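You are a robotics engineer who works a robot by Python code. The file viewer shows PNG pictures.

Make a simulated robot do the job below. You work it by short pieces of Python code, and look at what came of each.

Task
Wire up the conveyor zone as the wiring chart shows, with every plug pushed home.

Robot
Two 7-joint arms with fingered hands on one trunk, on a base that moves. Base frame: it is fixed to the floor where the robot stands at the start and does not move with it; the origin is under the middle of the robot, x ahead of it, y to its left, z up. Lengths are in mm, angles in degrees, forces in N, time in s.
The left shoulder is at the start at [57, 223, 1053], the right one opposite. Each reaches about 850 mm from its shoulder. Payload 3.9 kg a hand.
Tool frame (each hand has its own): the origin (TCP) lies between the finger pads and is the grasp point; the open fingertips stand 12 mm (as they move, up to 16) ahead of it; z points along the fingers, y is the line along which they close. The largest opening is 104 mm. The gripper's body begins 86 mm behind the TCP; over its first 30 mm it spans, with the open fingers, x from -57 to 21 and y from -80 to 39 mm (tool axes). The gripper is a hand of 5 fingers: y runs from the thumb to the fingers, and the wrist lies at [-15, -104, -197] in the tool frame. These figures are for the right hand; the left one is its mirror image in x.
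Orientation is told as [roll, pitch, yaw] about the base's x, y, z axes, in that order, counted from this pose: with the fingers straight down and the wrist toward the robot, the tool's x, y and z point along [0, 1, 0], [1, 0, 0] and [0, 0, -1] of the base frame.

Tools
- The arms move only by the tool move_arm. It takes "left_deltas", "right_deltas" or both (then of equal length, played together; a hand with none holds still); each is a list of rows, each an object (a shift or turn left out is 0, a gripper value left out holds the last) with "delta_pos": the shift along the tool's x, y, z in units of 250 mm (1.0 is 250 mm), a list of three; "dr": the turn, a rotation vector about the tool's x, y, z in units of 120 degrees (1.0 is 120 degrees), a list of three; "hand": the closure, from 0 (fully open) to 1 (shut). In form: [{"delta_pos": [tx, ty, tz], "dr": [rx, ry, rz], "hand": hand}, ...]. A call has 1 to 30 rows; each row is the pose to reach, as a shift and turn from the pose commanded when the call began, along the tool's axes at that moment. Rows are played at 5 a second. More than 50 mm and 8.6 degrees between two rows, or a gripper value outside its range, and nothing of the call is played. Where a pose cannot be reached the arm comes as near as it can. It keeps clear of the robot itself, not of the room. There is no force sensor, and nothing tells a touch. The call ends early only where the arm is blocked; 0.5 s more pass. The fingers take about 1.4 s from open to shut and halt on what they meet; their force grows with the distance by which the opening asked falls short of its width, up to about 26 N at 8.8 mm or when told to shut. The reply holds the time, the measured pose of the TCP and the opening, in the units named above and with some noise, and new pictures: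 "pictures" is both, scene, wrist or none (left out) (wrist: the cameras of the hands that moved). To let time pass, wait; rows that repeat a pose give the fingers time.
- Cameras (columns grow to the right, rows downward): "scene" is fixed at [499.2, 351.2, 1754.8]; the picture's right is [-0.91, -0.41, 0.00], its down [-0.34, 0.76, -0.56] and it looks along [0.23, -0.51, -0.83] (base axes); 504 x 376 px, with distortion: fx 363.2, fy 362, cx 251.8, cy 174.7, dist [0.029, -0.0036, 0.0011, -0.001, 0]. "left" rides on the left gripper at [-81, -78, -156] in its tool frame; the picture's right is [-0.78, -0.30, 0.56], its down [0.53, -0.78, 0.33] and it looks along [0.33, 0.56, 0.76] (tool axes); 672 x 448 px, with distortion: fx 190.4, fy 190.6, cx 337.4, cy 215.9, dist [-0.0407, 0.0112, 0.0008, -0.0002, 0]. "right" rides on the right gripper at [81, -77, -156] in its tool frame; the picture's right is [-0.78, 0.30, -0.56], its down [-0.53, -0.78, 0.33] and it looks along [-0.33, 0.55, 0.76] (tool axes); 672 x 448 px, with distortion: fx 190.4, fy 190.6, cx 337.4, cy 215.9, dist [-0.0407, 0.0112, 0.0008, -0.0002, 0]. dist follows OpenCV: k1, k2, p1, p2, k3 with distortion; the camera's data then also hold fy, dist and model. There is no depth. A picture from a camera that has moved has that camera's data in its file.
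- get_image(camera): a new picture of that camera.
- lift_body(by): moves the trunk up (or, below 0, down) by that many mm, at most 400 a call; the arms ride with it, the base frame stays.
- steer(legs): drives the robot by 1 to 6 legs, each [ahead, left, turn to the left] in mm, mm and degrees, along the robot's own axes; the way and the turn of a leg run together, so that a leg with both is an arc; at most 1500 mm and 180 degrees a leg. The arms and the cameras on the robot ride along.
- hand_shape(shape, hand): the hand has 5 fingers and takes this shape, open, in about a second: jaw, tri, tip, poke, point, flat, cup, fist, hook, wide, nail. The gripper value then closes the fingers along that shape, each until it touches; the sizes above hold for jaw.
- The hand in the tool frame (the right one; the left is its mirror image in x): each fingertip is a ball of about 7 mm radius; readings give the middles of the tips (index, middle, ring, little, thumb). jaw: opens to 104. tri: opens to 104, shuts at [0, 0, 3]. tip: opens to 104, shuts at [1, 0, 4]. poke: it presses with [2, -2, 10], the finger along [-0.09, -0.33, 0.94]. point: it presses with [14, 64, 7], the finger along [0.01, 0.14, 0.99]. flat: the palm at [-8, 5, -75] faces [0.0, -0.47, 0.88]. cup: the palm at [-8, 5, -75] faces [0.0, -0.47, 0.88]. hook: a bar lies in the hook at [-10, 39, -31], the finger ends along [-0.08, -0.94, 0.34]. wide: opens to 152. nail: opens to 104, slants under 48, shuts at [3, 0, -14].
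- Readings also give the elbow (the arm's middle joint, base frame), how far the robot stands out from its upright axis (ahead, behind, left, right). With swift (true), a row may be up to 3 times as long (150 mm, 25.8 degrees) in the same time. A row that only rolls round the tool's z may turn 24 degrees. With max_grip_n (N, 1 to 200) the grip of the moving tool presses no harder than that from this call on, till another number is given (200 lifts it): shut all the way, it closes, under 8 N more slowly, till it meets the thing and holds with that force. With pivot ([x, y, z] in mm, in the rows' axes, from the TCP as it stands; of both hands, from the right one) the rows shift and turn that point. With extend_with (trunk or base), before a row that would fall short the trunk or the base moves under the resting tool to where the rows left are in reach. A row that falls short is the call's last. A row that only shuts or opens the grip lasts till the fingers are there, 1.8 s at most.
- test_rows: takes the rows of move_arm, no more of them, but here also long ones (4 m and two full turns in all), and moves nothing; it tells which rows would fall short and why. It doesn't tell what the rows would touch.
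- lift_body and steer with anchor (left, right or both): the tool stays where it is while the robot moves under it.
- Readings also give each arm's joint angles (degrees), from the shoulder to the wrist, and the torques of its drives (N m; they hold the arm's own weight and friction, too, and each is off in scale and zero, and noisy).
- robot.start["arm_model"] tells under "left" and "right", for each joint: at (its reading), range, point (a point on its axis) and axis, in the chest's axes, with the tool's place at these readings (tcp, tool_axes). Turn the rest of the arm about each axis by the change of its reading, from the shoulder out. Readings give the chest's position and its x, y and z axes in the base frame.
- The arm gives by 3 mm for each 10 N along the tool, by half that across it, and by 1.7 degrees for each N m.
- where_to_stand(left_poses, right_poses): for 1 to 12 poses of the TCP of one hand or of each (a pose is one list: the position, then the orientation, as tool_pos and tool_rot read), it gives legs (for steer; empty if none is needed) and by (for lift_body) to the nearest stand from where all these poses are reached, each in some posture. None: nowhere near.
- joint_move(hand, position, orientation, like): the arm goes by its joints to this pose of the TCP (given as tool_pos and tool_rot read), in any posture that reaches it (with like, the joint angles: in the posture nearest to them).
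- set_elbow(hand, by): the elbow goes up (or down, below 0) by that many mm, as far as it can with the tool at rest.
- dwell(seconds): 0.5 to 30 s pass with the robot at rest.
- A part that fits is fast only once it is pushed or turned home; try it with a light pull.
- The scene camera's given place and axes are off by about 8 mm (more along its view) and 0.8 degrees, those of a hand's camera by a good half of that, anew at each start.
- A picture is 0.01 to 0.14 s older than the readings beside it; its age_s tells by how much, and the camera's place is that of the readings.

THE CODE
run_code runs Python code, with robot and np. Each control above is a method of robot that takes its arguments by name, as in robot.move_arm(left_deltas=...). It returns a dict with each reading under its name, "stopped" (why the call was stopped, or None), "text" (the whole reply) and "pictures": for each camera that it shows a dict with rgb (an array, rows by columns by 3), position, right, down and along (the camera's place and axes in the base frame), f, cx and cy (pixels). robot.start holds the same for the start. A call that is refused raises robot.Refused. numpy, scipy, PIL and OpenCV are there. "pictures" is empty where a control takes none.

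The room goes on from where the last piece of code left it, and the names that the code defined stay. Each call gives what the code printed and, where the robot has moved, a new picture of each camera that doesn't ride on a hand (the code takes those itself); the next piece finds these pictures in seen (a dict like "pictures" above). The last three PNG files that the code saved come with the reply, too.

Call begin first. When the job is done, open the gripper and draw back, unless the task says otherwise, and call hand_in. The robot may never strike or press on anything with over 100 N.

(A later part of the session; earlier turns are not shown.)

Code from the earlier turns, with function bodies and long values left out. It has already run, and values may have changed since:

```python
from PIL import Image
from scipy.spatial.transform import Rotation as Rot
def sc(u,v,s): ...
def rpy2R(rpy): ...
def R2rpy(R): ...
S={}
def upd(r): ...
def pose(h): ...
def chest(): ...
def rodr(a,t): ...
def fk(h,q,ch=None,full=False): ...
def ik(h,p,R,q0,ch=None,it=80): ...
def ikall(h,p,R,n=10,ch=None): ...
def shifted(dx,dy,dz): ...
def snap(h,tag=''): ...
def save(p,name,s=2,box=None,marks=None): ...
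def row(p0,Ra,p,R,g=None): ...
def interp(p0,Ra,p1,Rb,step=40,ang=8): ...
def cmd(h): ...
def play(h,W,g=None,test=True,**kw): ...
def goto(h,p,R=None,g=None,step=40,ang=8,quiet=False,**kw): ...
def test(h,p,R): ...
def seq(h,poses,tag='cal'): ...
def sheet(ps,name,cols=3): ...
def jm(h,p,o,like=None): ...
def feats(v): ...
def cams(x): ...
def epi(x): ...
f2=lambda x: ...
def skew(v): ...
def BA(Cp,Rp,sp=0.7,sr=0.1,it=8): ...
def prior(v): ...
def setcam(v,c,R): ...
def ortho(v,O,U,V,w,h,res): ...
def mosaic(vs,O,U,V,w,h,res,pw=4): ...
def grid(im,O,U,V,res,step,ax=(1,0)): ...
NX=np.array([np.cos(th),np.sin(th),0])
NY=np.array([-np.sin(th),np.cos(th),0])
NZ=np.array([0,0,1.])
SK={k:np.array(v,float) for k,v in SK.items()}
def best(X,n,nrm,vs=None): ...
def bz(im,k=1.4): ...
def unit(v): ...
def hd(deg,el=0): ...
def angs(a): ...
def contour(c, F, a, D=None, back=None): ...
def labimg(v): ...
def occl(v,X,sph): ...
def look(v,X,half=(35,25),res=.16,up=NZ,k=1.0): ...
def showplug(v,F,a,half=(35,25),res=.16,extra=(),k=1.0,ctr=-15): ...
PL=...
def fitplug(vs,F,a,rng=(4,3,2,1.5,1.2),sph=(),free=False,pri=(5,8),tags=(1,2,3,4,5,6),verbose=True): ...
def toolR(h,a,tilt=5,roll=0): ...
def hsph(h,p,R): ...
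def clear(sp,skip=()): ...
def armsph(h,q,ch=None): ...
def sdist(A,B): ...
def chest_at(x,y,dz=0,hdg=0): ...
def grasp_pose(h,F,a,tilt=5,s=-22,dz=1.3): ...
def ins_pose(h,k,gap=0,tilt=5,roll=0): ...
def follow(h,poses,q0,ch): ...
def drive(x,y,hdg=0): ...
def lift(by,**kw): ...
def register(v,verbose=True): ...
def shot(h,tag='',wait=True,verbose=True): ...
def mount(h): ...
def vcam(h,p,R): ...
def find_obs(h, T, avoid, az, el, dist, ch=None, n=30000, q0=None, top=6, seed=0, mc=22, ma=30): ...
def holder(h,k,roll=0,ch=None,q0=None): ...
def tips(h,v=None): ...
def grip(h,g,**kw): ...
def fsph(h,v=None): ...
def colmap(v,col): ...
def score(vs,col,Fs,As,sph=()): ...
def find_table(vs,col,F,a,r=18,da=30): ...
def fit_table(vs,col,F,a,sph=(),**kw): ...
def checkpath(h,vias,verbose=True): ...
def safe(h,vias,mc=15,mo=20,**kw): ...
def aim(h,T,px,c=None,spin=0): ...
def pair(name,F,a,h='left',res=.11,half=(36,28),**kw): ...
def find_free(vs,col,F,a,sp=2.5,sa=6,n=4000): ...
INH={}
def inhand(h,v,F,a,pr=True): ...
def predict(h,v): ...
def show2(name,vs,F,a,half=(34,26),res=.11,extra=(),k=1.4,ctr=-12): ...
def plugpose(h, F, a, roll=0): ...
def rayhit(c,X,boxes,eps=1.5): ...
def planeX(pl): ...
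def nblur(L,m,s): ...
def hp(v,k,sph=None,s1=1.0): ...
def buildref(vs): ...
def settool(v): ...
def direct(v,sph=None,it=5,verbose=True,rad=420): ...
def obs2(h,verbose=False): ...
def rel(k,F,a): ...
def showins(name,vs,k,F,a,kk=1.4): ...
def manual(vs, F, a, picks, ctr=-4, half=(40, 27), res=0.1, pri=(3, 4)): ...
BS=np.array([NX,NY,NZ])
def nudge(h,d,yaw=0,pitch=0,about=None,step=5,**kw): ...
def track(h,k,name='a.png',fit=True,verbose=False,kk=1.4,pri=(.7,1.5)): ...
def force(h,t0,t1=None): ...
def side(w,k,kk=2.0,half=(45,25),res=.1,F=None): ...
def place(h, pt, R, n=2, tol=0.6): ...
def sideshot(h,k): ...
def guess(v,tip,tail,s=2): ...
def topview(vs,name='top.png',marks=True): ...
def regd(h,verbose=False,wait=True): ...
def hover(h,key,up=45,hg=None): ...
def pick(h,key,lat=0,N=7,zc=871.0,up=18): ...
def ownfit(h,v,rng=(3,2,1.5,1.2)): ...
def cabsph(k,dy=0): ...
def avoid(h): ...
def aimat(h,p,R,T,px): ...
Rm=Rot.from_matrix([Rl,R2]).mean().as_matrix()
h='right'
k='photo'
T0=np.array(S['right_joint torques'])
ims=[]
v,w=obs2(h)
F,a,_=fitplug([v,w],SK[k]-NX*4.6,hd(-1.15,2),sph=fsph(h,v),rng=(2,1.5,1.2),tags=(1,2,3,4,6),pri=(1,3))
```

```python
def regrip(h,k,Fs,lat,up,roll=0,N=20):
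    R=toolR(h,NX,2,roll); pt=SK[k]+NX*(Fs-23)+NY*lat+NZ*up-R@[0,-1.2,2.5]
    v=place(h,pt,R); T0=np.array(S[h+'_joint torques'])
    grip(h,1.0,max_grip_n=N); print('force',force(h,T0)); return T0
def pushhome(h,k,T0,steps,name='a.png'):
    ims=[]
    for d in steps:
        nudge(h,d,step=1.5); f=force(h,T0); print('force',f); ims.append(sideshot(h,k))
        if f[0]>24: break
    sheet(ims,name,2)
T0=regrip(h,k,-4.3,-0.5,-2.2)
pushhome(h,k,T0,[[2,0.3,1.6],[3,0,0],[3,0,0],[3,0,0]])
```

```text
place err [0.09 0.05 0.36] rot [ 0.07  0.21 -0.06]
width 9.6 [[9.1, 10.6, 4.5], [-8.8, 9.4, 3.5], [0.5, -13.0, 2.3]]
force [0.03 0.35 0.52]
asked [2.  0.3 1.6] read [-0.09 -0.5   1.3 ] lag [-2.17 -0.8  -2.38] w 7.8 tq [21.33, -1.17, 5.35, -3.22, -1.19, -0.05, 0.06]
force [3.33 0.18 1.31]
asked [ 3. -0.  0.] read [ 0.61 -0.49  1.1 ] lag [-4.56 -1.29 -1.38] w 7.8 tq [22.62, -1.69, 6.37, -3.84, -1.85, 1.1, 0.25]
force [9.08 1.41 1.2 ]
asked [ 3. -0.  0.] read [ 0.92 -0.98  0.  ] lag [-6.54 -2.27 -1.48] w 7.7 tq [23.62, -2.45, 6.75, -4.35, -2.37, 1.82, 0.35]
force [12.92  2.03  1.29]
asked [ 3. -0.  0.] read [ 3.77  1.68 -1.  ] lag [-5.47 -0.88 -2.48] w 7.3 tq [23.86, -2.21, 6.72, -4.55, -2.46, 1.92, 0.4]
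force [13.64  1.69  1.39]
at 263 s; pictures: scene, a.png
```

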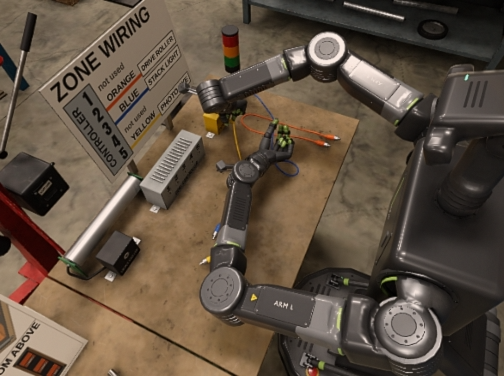

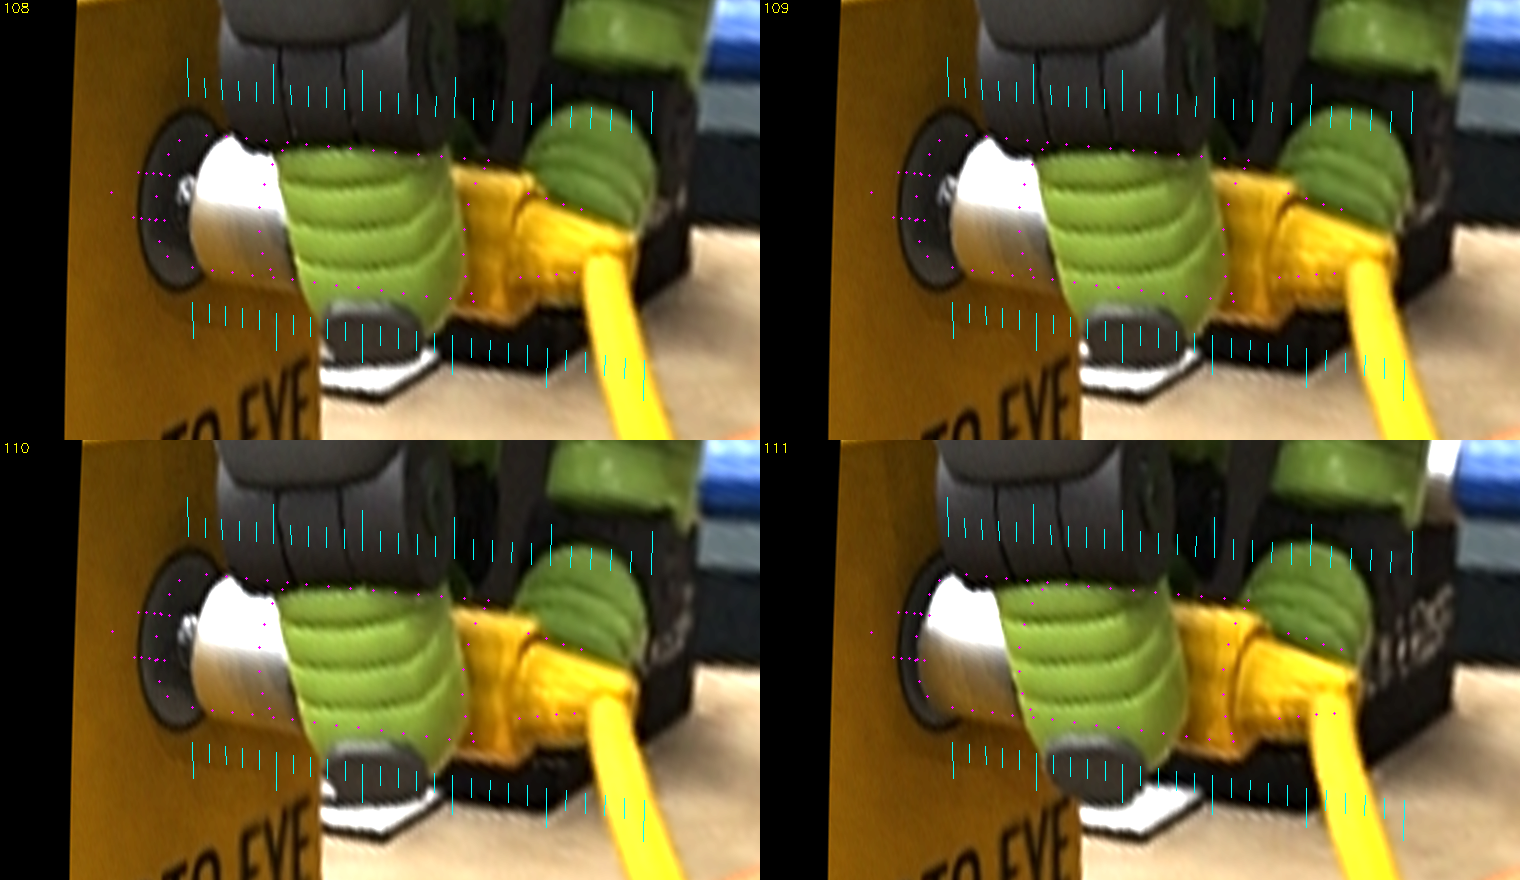

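```python
pushhome(h,k,T0,[[1,0,2],[2,0,0.3],[1.5,0,0],[-9,0,0]])
```

```text
asked [ 1. -0.  2.] read [-0.78 -1.12  2.1 ] lag [-7.35 -1.9  -2.18] w 7.3 tq [24.85, -1.98, 6.73, -4.67, -2.53, 1.83, 0.41]
force [13.45  1.49  2.81]
asked [ 2.  -0.   0.3] read [ 0.09  0.5  -1.7 ] lag [-9.26 -1.3  -3.98] w 7.1 tq [25.31, -1.61, 6.62, -5.57, -3.26, 2.33, 0.6]
force [17.47  0.14  2.26]
asked [1.5 0.  0. ] read [3.59 0.77 1.9 ] lag [-7.27 -0.63 -2.08] w 7.1 tq [26.03, -1.34, 7.04, -4.76, -3.23, 2.8, 0.57]
force [18.38  1.49  2.35]
asked [-9. -0.  0.] read [-3.69 -0.37  0.7 ] lag [-1.86 -1.   -1.38] w 7.1 tq [22.69, -0.8, 5.99, -1.98, -0.81, -0.26, 0.06]
force [0.9  1.76 3.83]
at 272 s; pictures: scene, a.png
```

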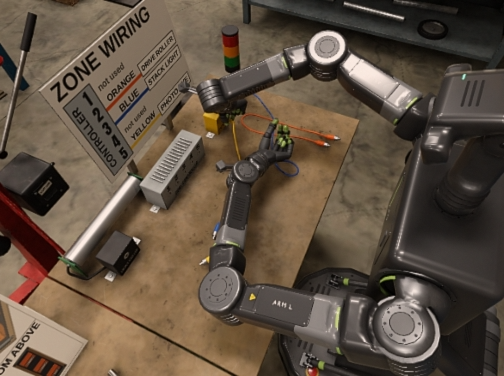

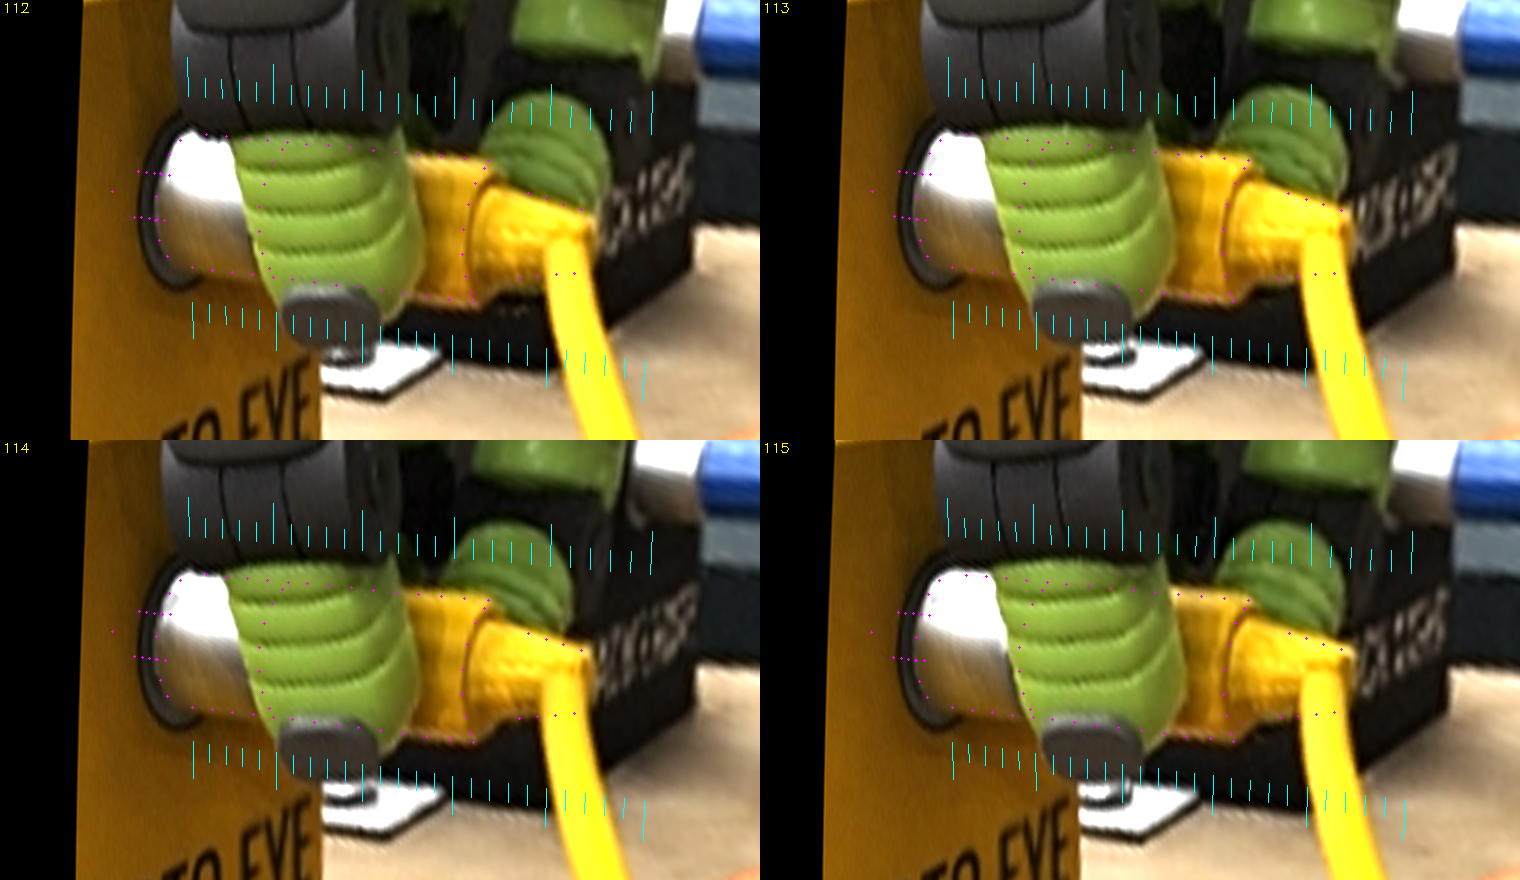

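```python
def finish(h,k,T0,pull=-2.5,g=0.76):
    nudge(h,[pull,0,-0.5],step=1.5); print('pull',force(h,T0)); ims=[sideshot(h,k)]
    nudge(h,[-pull*.8,0,0],step=2)
    grip(h,g)
    nudge(h,[-5,0,30],step=10); nudge(h,[-25,0,45],step=25)
    ims.append(sideshot(h,k)); sheet(ims,'a.png',2)
finish(h,k,T0)
p,R=cmd('left'); safe('left',[(p+[-10,130,70],R),([740,-20,1130],Rm),([760,200,1130],rpy2R([0,-15,0]))])
p,R=cmd('right'); safe('right',[(p+[-50,0,60],R),([760,-280,1100],rpy2R([0,-10,-15]))])
v=regd('left');w=regd('right',wait=False); topview([v,w])
```

```text
asked [-2.5 -0.  -0.5] read [-0.21  0.6  -1.  ] lag [ 0.23 -0.51 -1.58] w 7.0 tq [20.65, -0.64, 5.46, -0.84, 0.23, -1.44, -0.19]
pull [-6.13  1.75  3.55]
asked [ 2. -0.  0.] read [ 0.5  -0.09  0.2 ] lag [-1.27 -0.7  -1.28] w 7.0 tq [21.19, -1.89, 5.92, -1.83, -0.38, -0.49, -0.09]
width 27.7 [[9.4, 20.8, 3.8], [-8.9, 20.1, 2.7], [-0.4, -21.6, 1.8]]
asked [-5.  0. 30.] read [-6.12  1.08 28.  ] lag [-1.68 -0.21 -1.28] w 27.8 tq [19.41, -1.09, 5.03, -2.78, -0.6, -0.53, -0.06]
asked [-25.  -0.  45.] read [-23.91   0.32  44.7 ] lag [-0.59  0.11 -1.58] w 27.8 tq [19.5, -0.46, 5.34, -2.02, -0.46, -0.58, -0.06]
path n 25 env (72.7, 'ctrl') other 92 margin 17 ikerr 0.0 q [123.  71. -90. 127.  71. -78.  58.] | every row is in reach
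left [759.3, 201.4, 1130.8] [0.1, -15.1, -0.2] q [121.  72. -86. 128.  72. -79.  57.] [452.5, 453.4, 1193.9]
path n 12 env (80.1, 'eye') other 223 margin 8 ikerr 0.0 q [ 136.   52. -109.  127.   72.  -85.   89.] | every row is in reach
right [758.4, -280.7, 1098.9] [0.2, -10.1, -15.1] q [ 137.   51. -110.  128.   72.  -85.   90.] [504.6, -540.2, 1281.8]
at 288 s; pictures: scene, a.png, top.png
```

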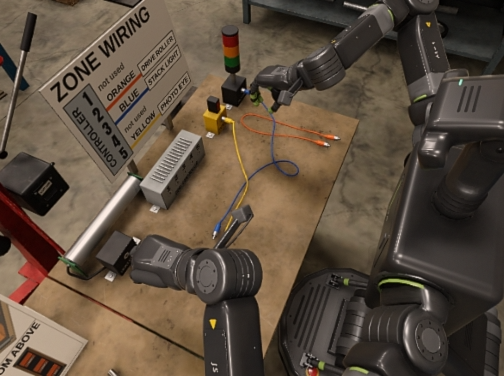

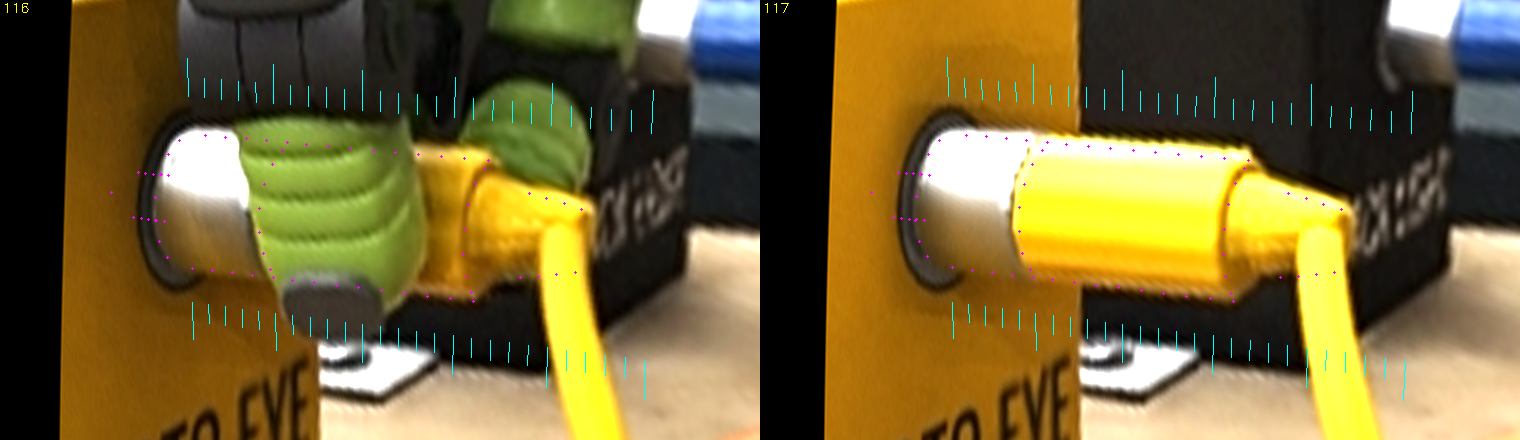

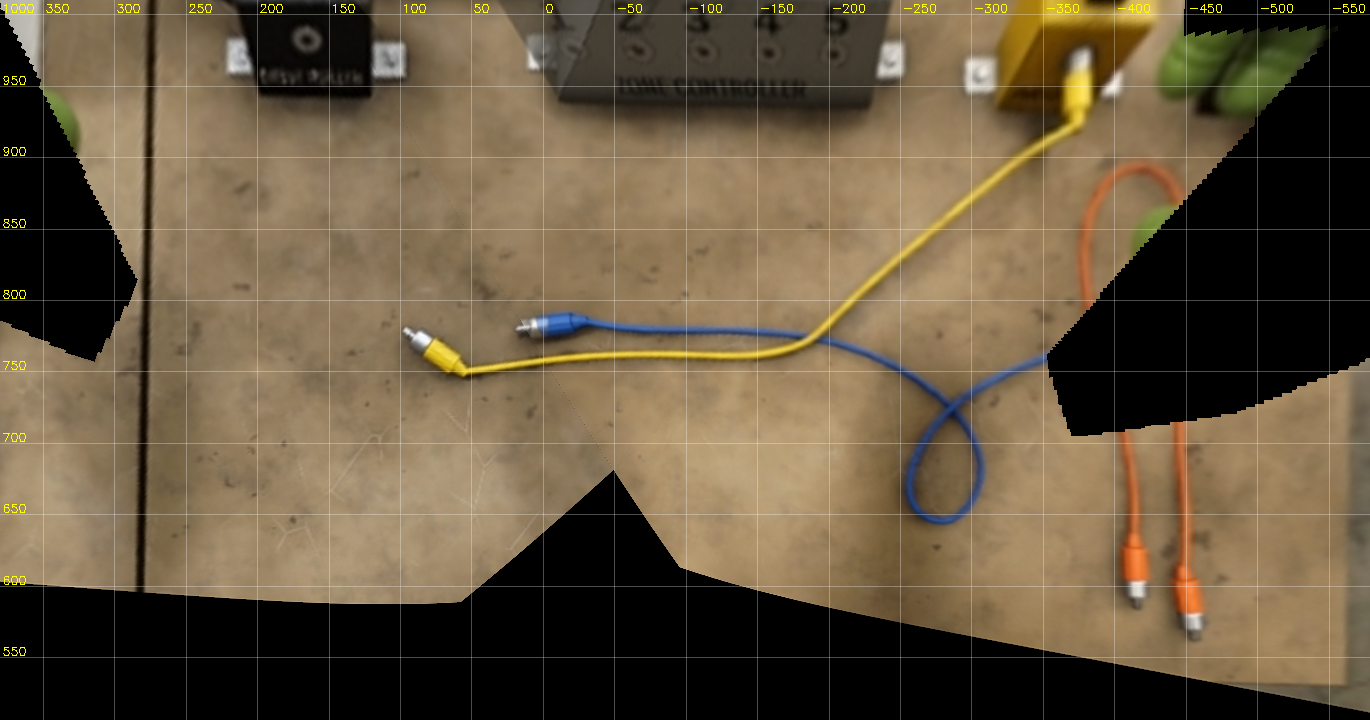

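```python
PL['ye_b']=fit_table([v,w],'ye',np.array([775,89,867.]),hd(55),r=9,da=15)
PL['bl_b']=fit_table([v,w],'bl',np.array([780,10,867.]),hd(95),r=9,da=15)
print(follow('right',[grasp_pose('right',*PL['ye_b'],0,-21,2),ins_pose('right','c5',50,0),ins_pose('right','c5',0,3)],S['right_joint angles'],chest_at(285,110)))
drive(280,110)
v=hover('right','ye_b')
```

```text
coarse [773.5  90.5 867. ] 55.0 12.5
fine [773.43  89.79 866.75] [54.04 -3.26]
coarse [782.81  11.56 867.  ] 90.0 25.1
fine [780.09  11.57 867.12] [96.6   0.59]
[([103, 12, -113, 102, 65, -90, 129], 24, 0), ([106, 29, -117, 70, 79, -97, 130], 17, 0), ([102, 23, -115, 54, 76, -94, 123], 20, 0)]
base [278.5, 113.0, -0.1] [725.2, 386.9, 1131.3] [725.7, -94.6, 1098.7]
path n 8 env (46.3, 'table') other 112 margin 19 ikerr 0.0 q [ 113.   11. -116.  102.   74.  -86.  128.] | every row is in reach
right [761.1, 72.8, 917.2] [-0.1, 0.1, -35.8] q [ 112.   11. -115.  102.   73.  -87.  128.] [619.9, -155.9, 1232.2]
direct 120 right [('table', 31649, 0.77), ('ctrl', 9639, 0.92), ('drive', 4760, 0.96)] corr [ 1.26  0.42  0.22  0.11 -0.04 -0.08] last [ 0. -0.  0.] sd [0.05 0.06 0.04] tcp diff [ 1.98  0.23 -0.13]
coarse [775.96  88.97 867.  ] 49.040409067937446 22.4
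fine [773.83  90.47 867.  ] [54.57  0.  ]
at 293 s; pictures: scene, a.png
```

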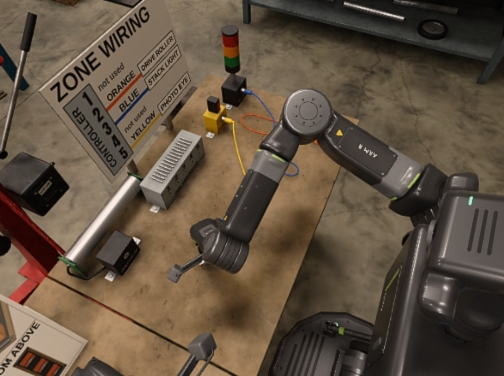

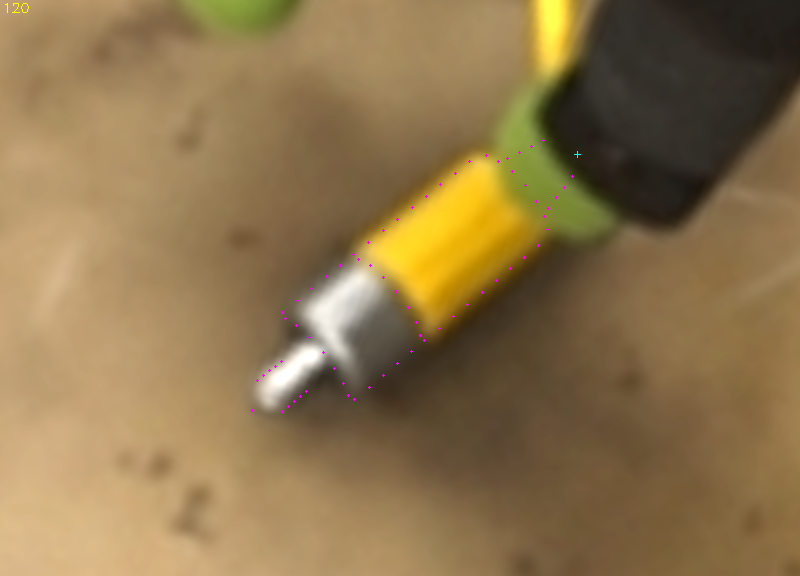

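```python
v=pick('right','ye_b',zc=870.0)
```

```text
place err [-1.33 -0.24  0.81] rot [ 0.02  0.19 -0.22]
place err [ 0.12  0.63 -0.21] rot [ 0.02  0.2  -0.23]
down force [ 1.44 -0.28 -5.75]
at [ 0.11 -0.85 -0.38] 871.9182789044924
width 17.8 [[7.9, 14.1, 2.9], [-8.2, 14.6, 2.6], [-0.2, -10.6, 1.3]]
w 15.9 [[8.4, 13.7, 3.0], [-8.9, 13.1, 3.3], [1.0, -11.1, 2.7]]
F [773.54  90.3  882.27] ang [54.42 -1.88] n [12] res 0.13 
in hand F [20.89 -0.99  5.77] a [ 1.   -0.    0.03] mid [ 0.9  -0.96  5.14] | world [773.54  90.3  882.27] [54.42 -1.88]
at 301 s; pictures: scene, a.png
```

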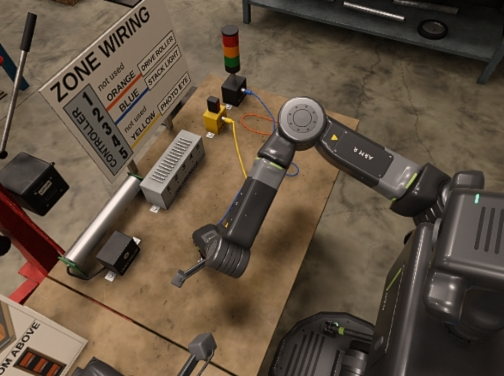

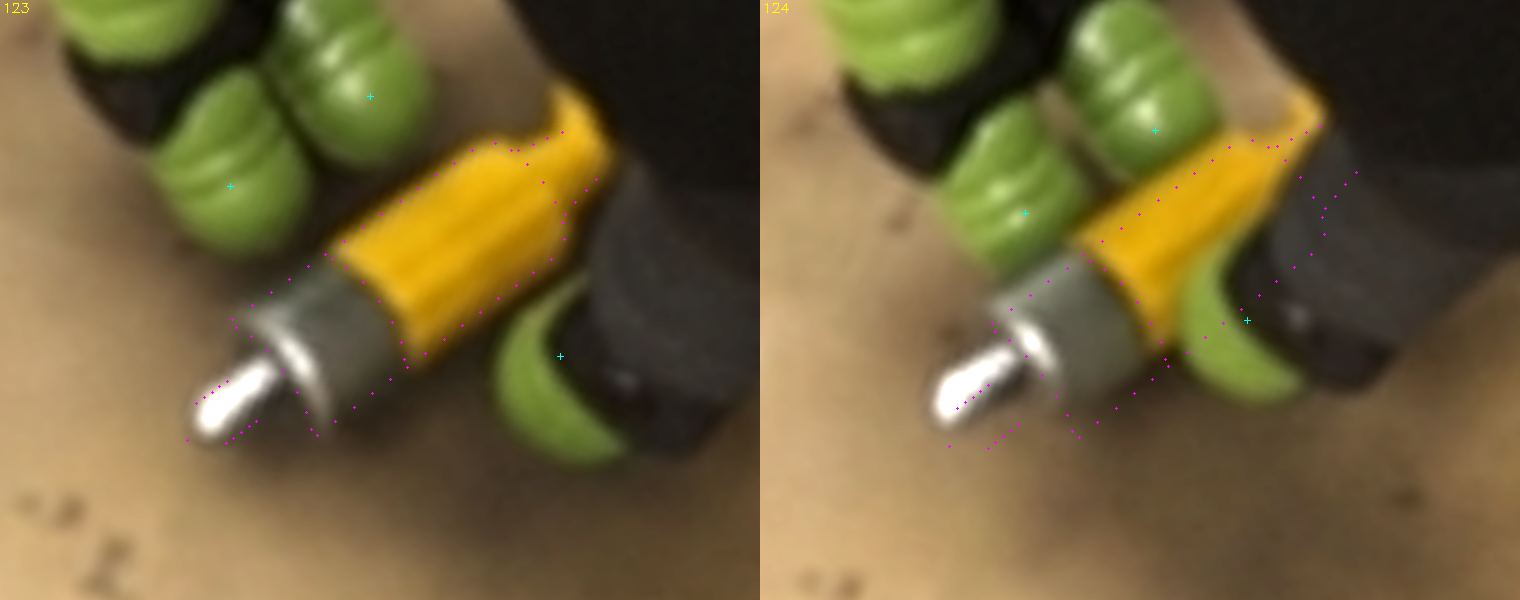

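```python
h='right';k='c5'
INH[h]=(np.array([21.5,1.3,5.3]),np.array([1.,0,0])); F,a=ownfit(h,v,(1.5,1.2))
p,R=cmd(h); p1,R1=plugpose(h,SK[k]-NX*45,NX)
safe(h,[(p+[0,-30,100],R),(p1+[-25,15,75],R1),(p1,R1)],mc=10)
v=regd(h,True); F,a=ownfit(h,v); rel(k,F,a); save(v,'b.png'); Image.fromarray(showplug(v,F,a,(38,30),.1,k=1.4)).save('a.png')
def obspose(h,k,like):
    return like[0]+SK[k]-SK['photo'],like[1]
OBL=(np.array([731.5,-330.6,980.5]),rpy2R([131.4,56.3,-139.2]))
p2,R2=obspose('left',k,OBL); p2=p2+[0,0,0]
pl,Rl=cmd('left'); Rm=Rot.from_matrix([Rl,R2]).mean().as_matrix()
vias=[([720,150,1120],Rm),(p2+[-10,130,50],R2),(p2,R2)]
checkpath('left',vias)
```

```text
F [775.75  89.   883.12] ang [54.25  0.66] n [18] res 0.08 
in hand F [21.13  1.56  4.91] a [ 1.    0.   -0.01] mid [1.13 1.53 5.17] | world [775.75  89.   883.12] [54.25  0.66]
path n 13 env (43.2, 'ctrl') other 152 margin 14 ikerr 0.0 q [ 106.   26. -121.   65.   82.  -95.  127.] | every row is in reach
right [870.9, -197.6, 916.1] [-0.8, -0.2, -91.0] q [ 105.   26. -119.   65.   80.  -96.  127.] [604.9, -240.1, 1192.6]
direct 125 right [('table', 15170, 0.6)] corr [ 0.32 -0.18 -0.14 -0.05 -0.06  0.03] last [0. 0. 0.] sd [0.15 0.26 0.17] tcp diff [ 0.54 -0.51 -0.44]
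F [ 893.45 -200.1   910.26] ang [-0.71  1.19] n [24] res 0.17 
in hand F [22.    1.58  5.38] a [ 1.   -0.01 -0.03] mid [2.01 1.69 6.  ] | world [ 893.45 -200.1   910.26] [-0.71  1.19]
tip rel (along,left,up) [-32.14  -0.86   0.46] face [-41.64  -0.94   0.26] yaw,pitch [0.44 1.19]
path n 24 env (57.2, 'table') other 55 margin 20 ikerr 0.0 q [ 67.  -2. -76.  65. 129. -40. 132.] | every row is in reach
at 304 s; pictures: scene, b.png, a.png
```

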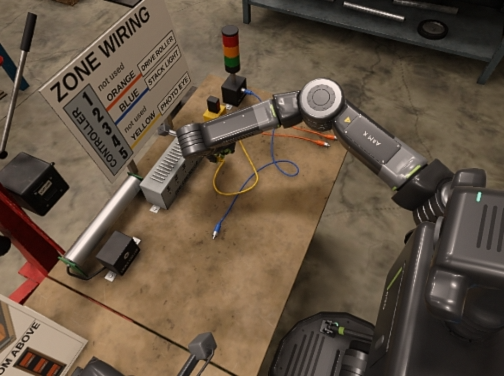

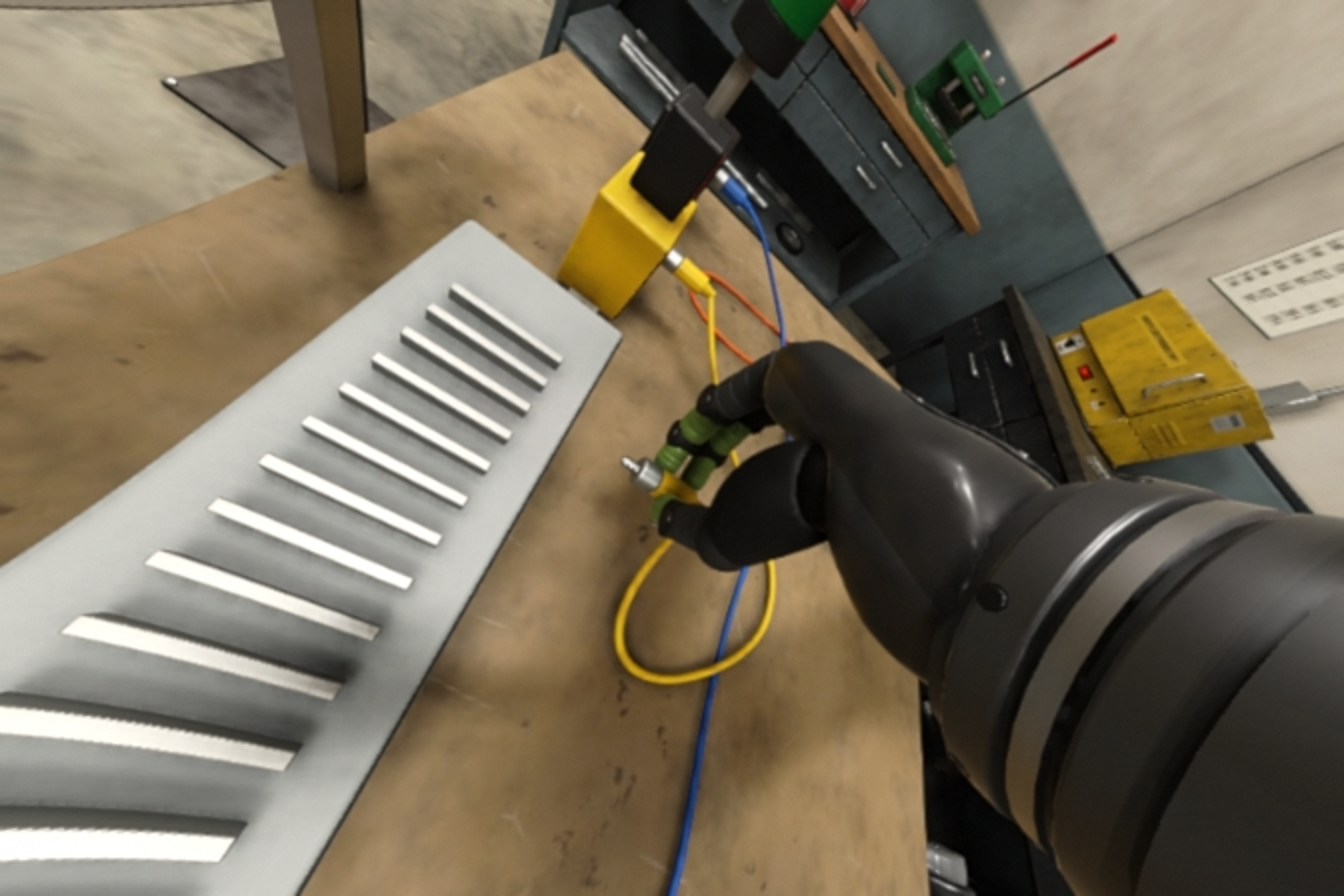

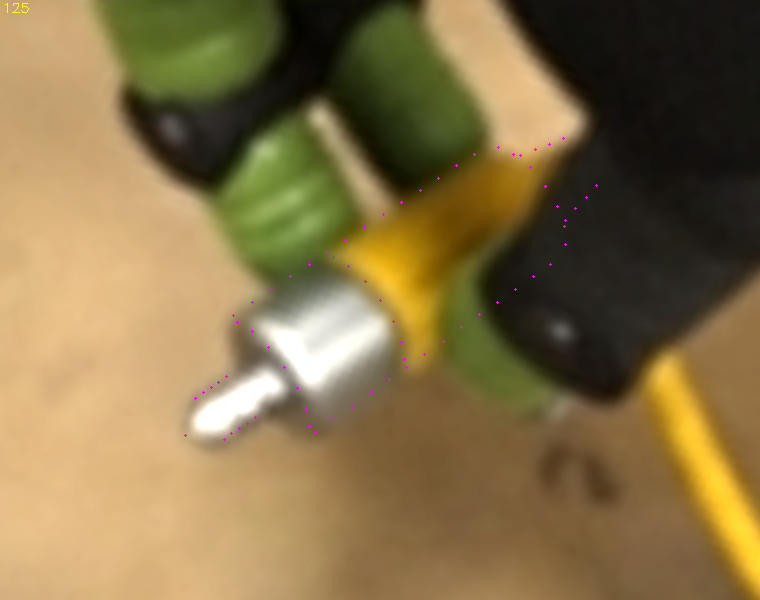

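```python
safe('left',vias)
def measure(h,k,rng=(2.5,1.5,1.2,1),kk=1.3):
    v,w=obs2(h,True); F,a=predict(h,v)
    F,a,_=fitplug([v,w],F,a,sph=fsph(h,v),rng=rng,tags=(0,1,2,3,4,5,6,7),pri=(2,3)); inhand(h,v,F,a); rel(k,F,a)
    showins('a.png',[v,w],k,F,a,kk); return v,w,F,a
v,w,F,a=measure(h,k); save(w,'b.png')
```

```text
path n 24 env (57.2, 'table') other 55 margin 20 ikerr 0.0 q [ 67.  -2. -76.  65. 129. -40. 132.] | every row is in reach
left [733.7, -181.8, 979.5] [131.4, 56.0, -139.4] q [ 70.  -1. -81.  67. 136. -37. 130.] [610.8, 311.9, 1016.0]
direct 126 right [('table', 11677, 0.46)] corr [ 0.58 -0.5   0.03 -0.04 -0.08 -0.03] last [ 0.01  0.   -0.  ] sd [0.24 0.31 0.21] tcp diff [ 0.95 -1.52  0.64]
direct 127 left [('table', 17166, 0.4), ('ctrl', 3503, 0.96), ('photo', 272, -0.49)] corr [ 0.15 -0.29 -0.81 -0.04  0.21 -0.21] last [-0.12  0.1  -0.02] sd [0.13 0.08 0.09] tcp diff [0.21 0.76 0.16]
F [ 893.35 -201.56  909.54] ang [1.57 1.44] n [19, 38] res 0.15 
in hand F [21.89  1.33  5.58] a [ 1.   -0.05 -0.04] mid [1.93 2.24 6.28] | world [ 893.35 -201.56  909.54] [1.57 1.44]
tip rel (along,left,up) [-32.22  -1.95  -0.22] face [-41.71  -2.4   -0.46] yaw,pitch [2.72 1.44]
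at 310 s; pictures: scene, a.png, b.png
```

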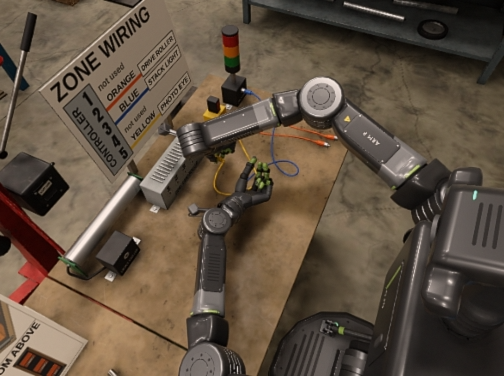

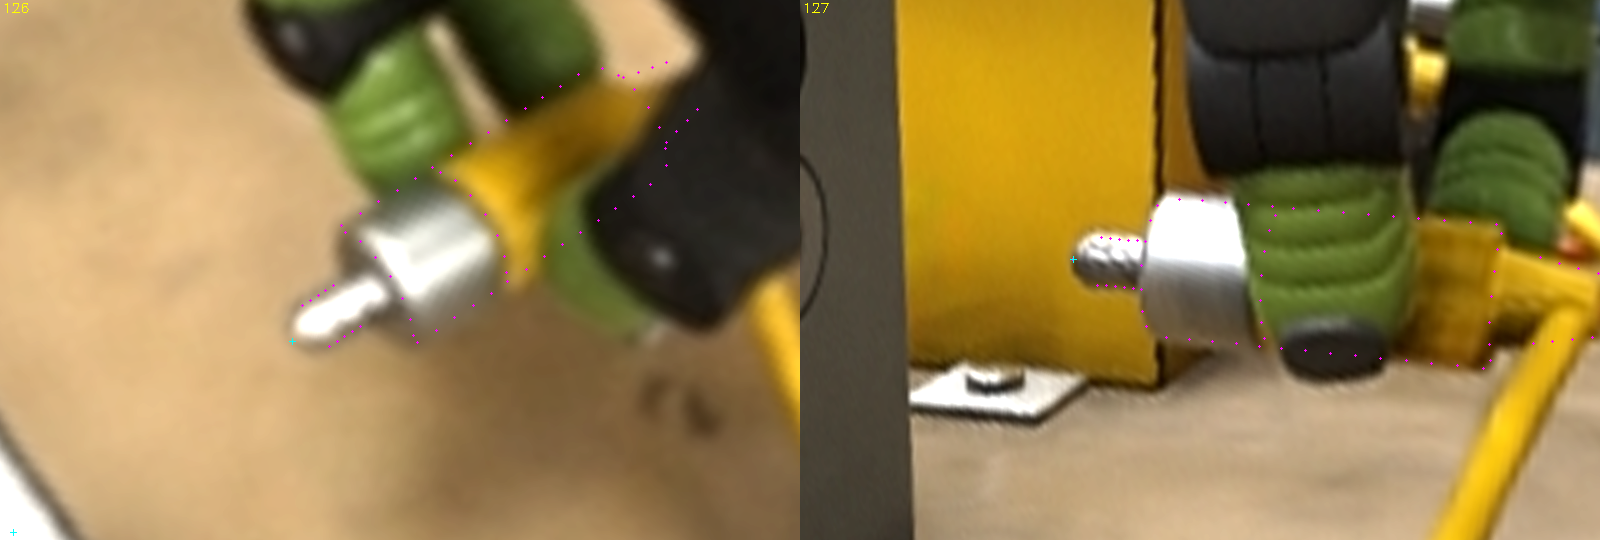

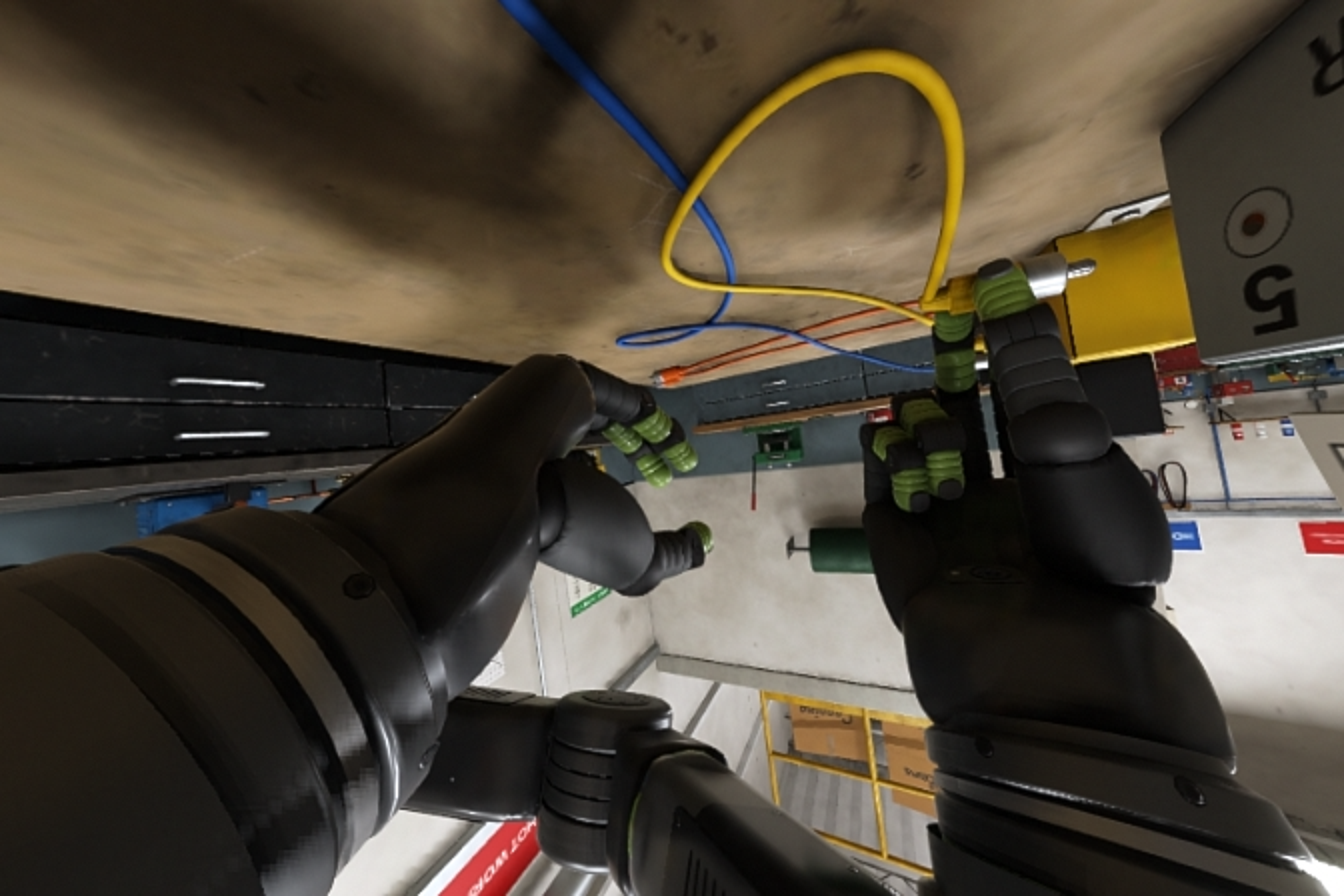

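```python
tp=F+a*9.5; a=hd(-1.15+1.2,1.4); F=tp-a*9.5; inhand(h,v,F,a)
nudge(h,[22,1.9,0.1],yaw=-1.2,about=tp)
v,w,F,a=track(h,k,verbose=True,kk=1.4,pri=(.5,.8))
```

```text
in hand F [21.88  1.08  5.57] a [ 1.   -0.02 -0.03] mid [1.9  1.46 6.26] | world [ 893.35 -201.31  909.55] [0.05 1.4 ]
asked [22.08  2.61  0.1 ] read [22.41  4.85  0.3 ] lag [ 1.87  1.12 -0.29] w 13.4 tq [20.97, -0.87, 4.18, -2.54, -0.63, -0.5, 0.03]
direct 128 right [('table', 9096, 0.47)] corr [-0.63  0.34 -0.83 -0.05 -0.   -0.03] last [-0.05  0.   -0.08] sd [0.24 0.38 0.21] tcp diff [-1.   -0.58 -0.58]
direct 129 left [('table', 17327, 0.62), ('ctrl', 2538, 0.82)] corr [-0.31 -0.08 -1.01 -0.16  0.21 -0.17] last [-0.01  0.   -0.  ] sd [0.11 0.08 0.09] tcp diff [-0.11  0.94  0.26]
pred tip rel (along,left,up) [-11.83   3.08  -1.28] face [-21.33   3.07  -1.47] yaw,pitch [0.07 1.14]
fit  tip rel (along,left,up) [-11.31   3.88  -0.63] face [-20.8    3.61  -0.8 ] yaw,pitch [1.62 1.05]
at 313 s; pictures: scene, a.png
```

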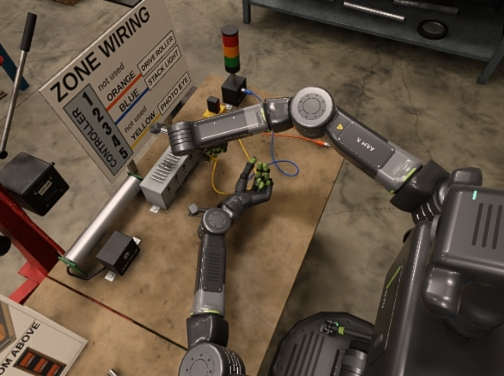

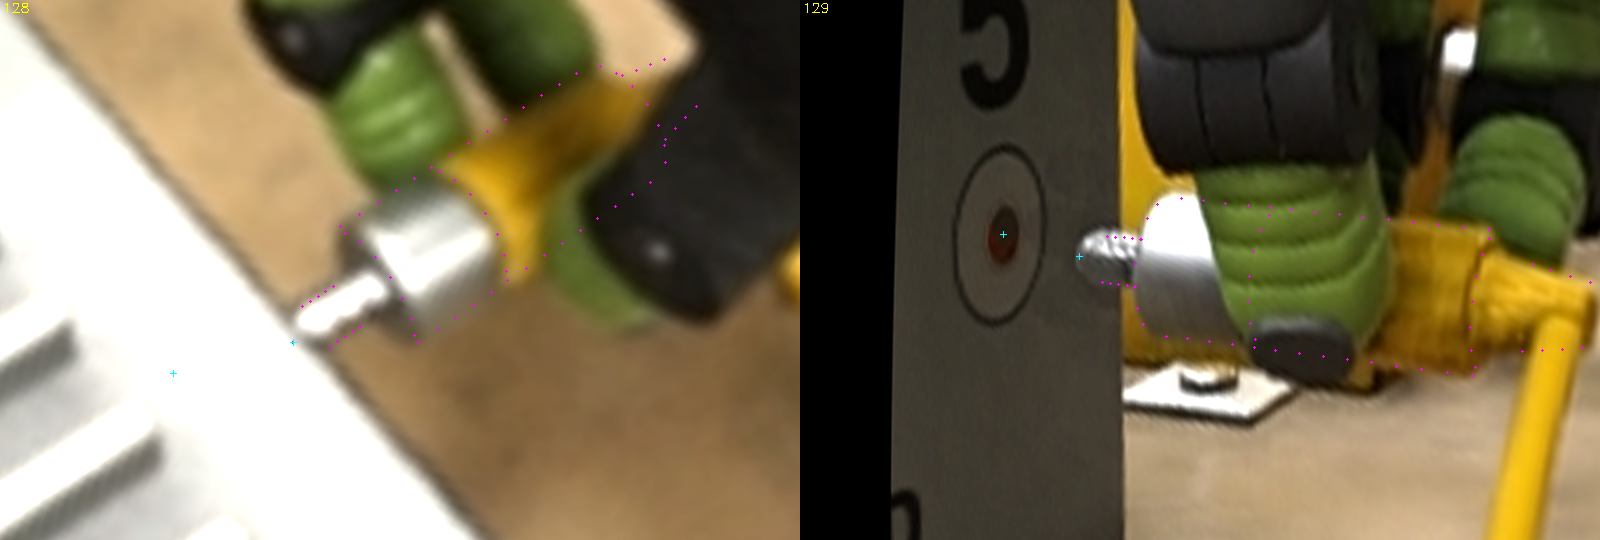

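```python
nudge(h,[3,-2.8,0.7],step=2)
v,w,F,a=track(h,k,verbose=True,kk=1.4,pri=(.5,.8))
```

```text
asked [ 3.  -2.8  0.7] read [ 2.14 -1.86  1.1 ] lag [1.01 1.97 0.11] w 13.4 tq [20.64, -0.78, 3.94, -2.82, -0.69, -0.34, -0.06]
direct 130 right [('table', 8876, 0.45)] corr [-0.2  -0.74 -1.47 -0.04 -0.09  0.02] last [-0.01  0.   -0.01] sd [0.25 0.38 0.2 ] tcp diff [ 0.47 -1.83 -0.34]
direct 131 left [('table', 17388, 0.59), ('ctrl', 2471, 0.73), ('photo', 288, 0.68)] corr [-0.36 -0.01 -0.97 -0.15  0.2  -0.15] last [ 0.01 -0.   -0.01] sd [0.12 0.08 0.09] tcp diff [-0.13  0.98  0.27]
pred tip rel (along,left,up) [-8.29  0.05 -0.04] face [-17.79   0.03  -0.23] yaw,pitch [0.13 1.15]
fit  tip rel (along,left,up) [-7.92  0.34  0.27] face [-17.42   0.31   0.08] yaw,pitch [0.2 1.1]
at 314 s; pictures: scene, a.png
```

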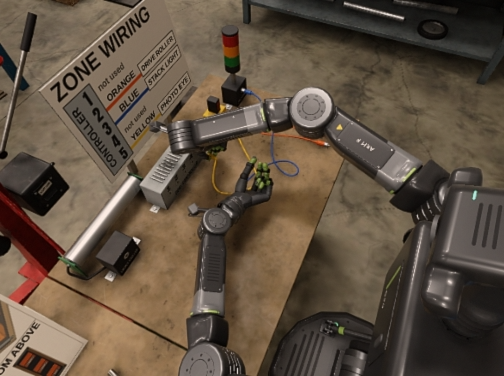

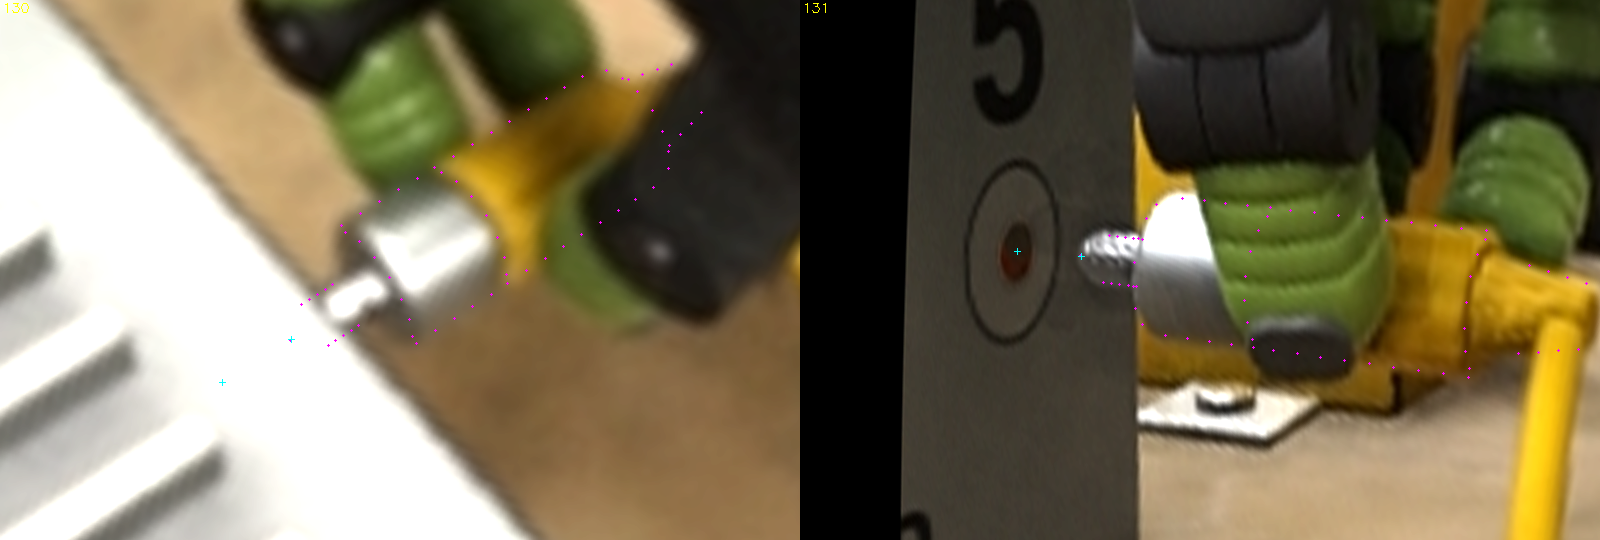

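```python
inhand(h,v,F,a)
nudge(h,[6,-0.2,-0.3],step=2)
v,w,F,a=track(h,k,kk=1.4,pri=(.4,.6)); T0=np.array(S[h+'_joint torques'])
```

```text
in hand F [22.25  0.79  5.26] a [ 1.   -0.02 -0.03] mid [2.26 1.2  5.93] | world [ 917.69 -199.34  910.08] [-0.95  1.1 ]
asked [ 6.  -0.2 -0.3] read [ 6.23 -1.38 -0.7 ] lag [ 1.14  0.79 -0.39] w 13.4 tq [20.86, -0.79, 4.0, -2.68, -0.73, -0.37, 0.01]
pred tip rel (along,left,up) [-2.87  0.29 -0.5 ] face [-12.37   0.27  -0.68] yaw,pitch [0.15 1.12]
fit  tip rel (along,left,up) [-2.66  0.44  0.05] face [-12.16   0.4   -0.14] yaw,pitch [0.26 1.11]
at 316 s; pictures: scene, a.png
```

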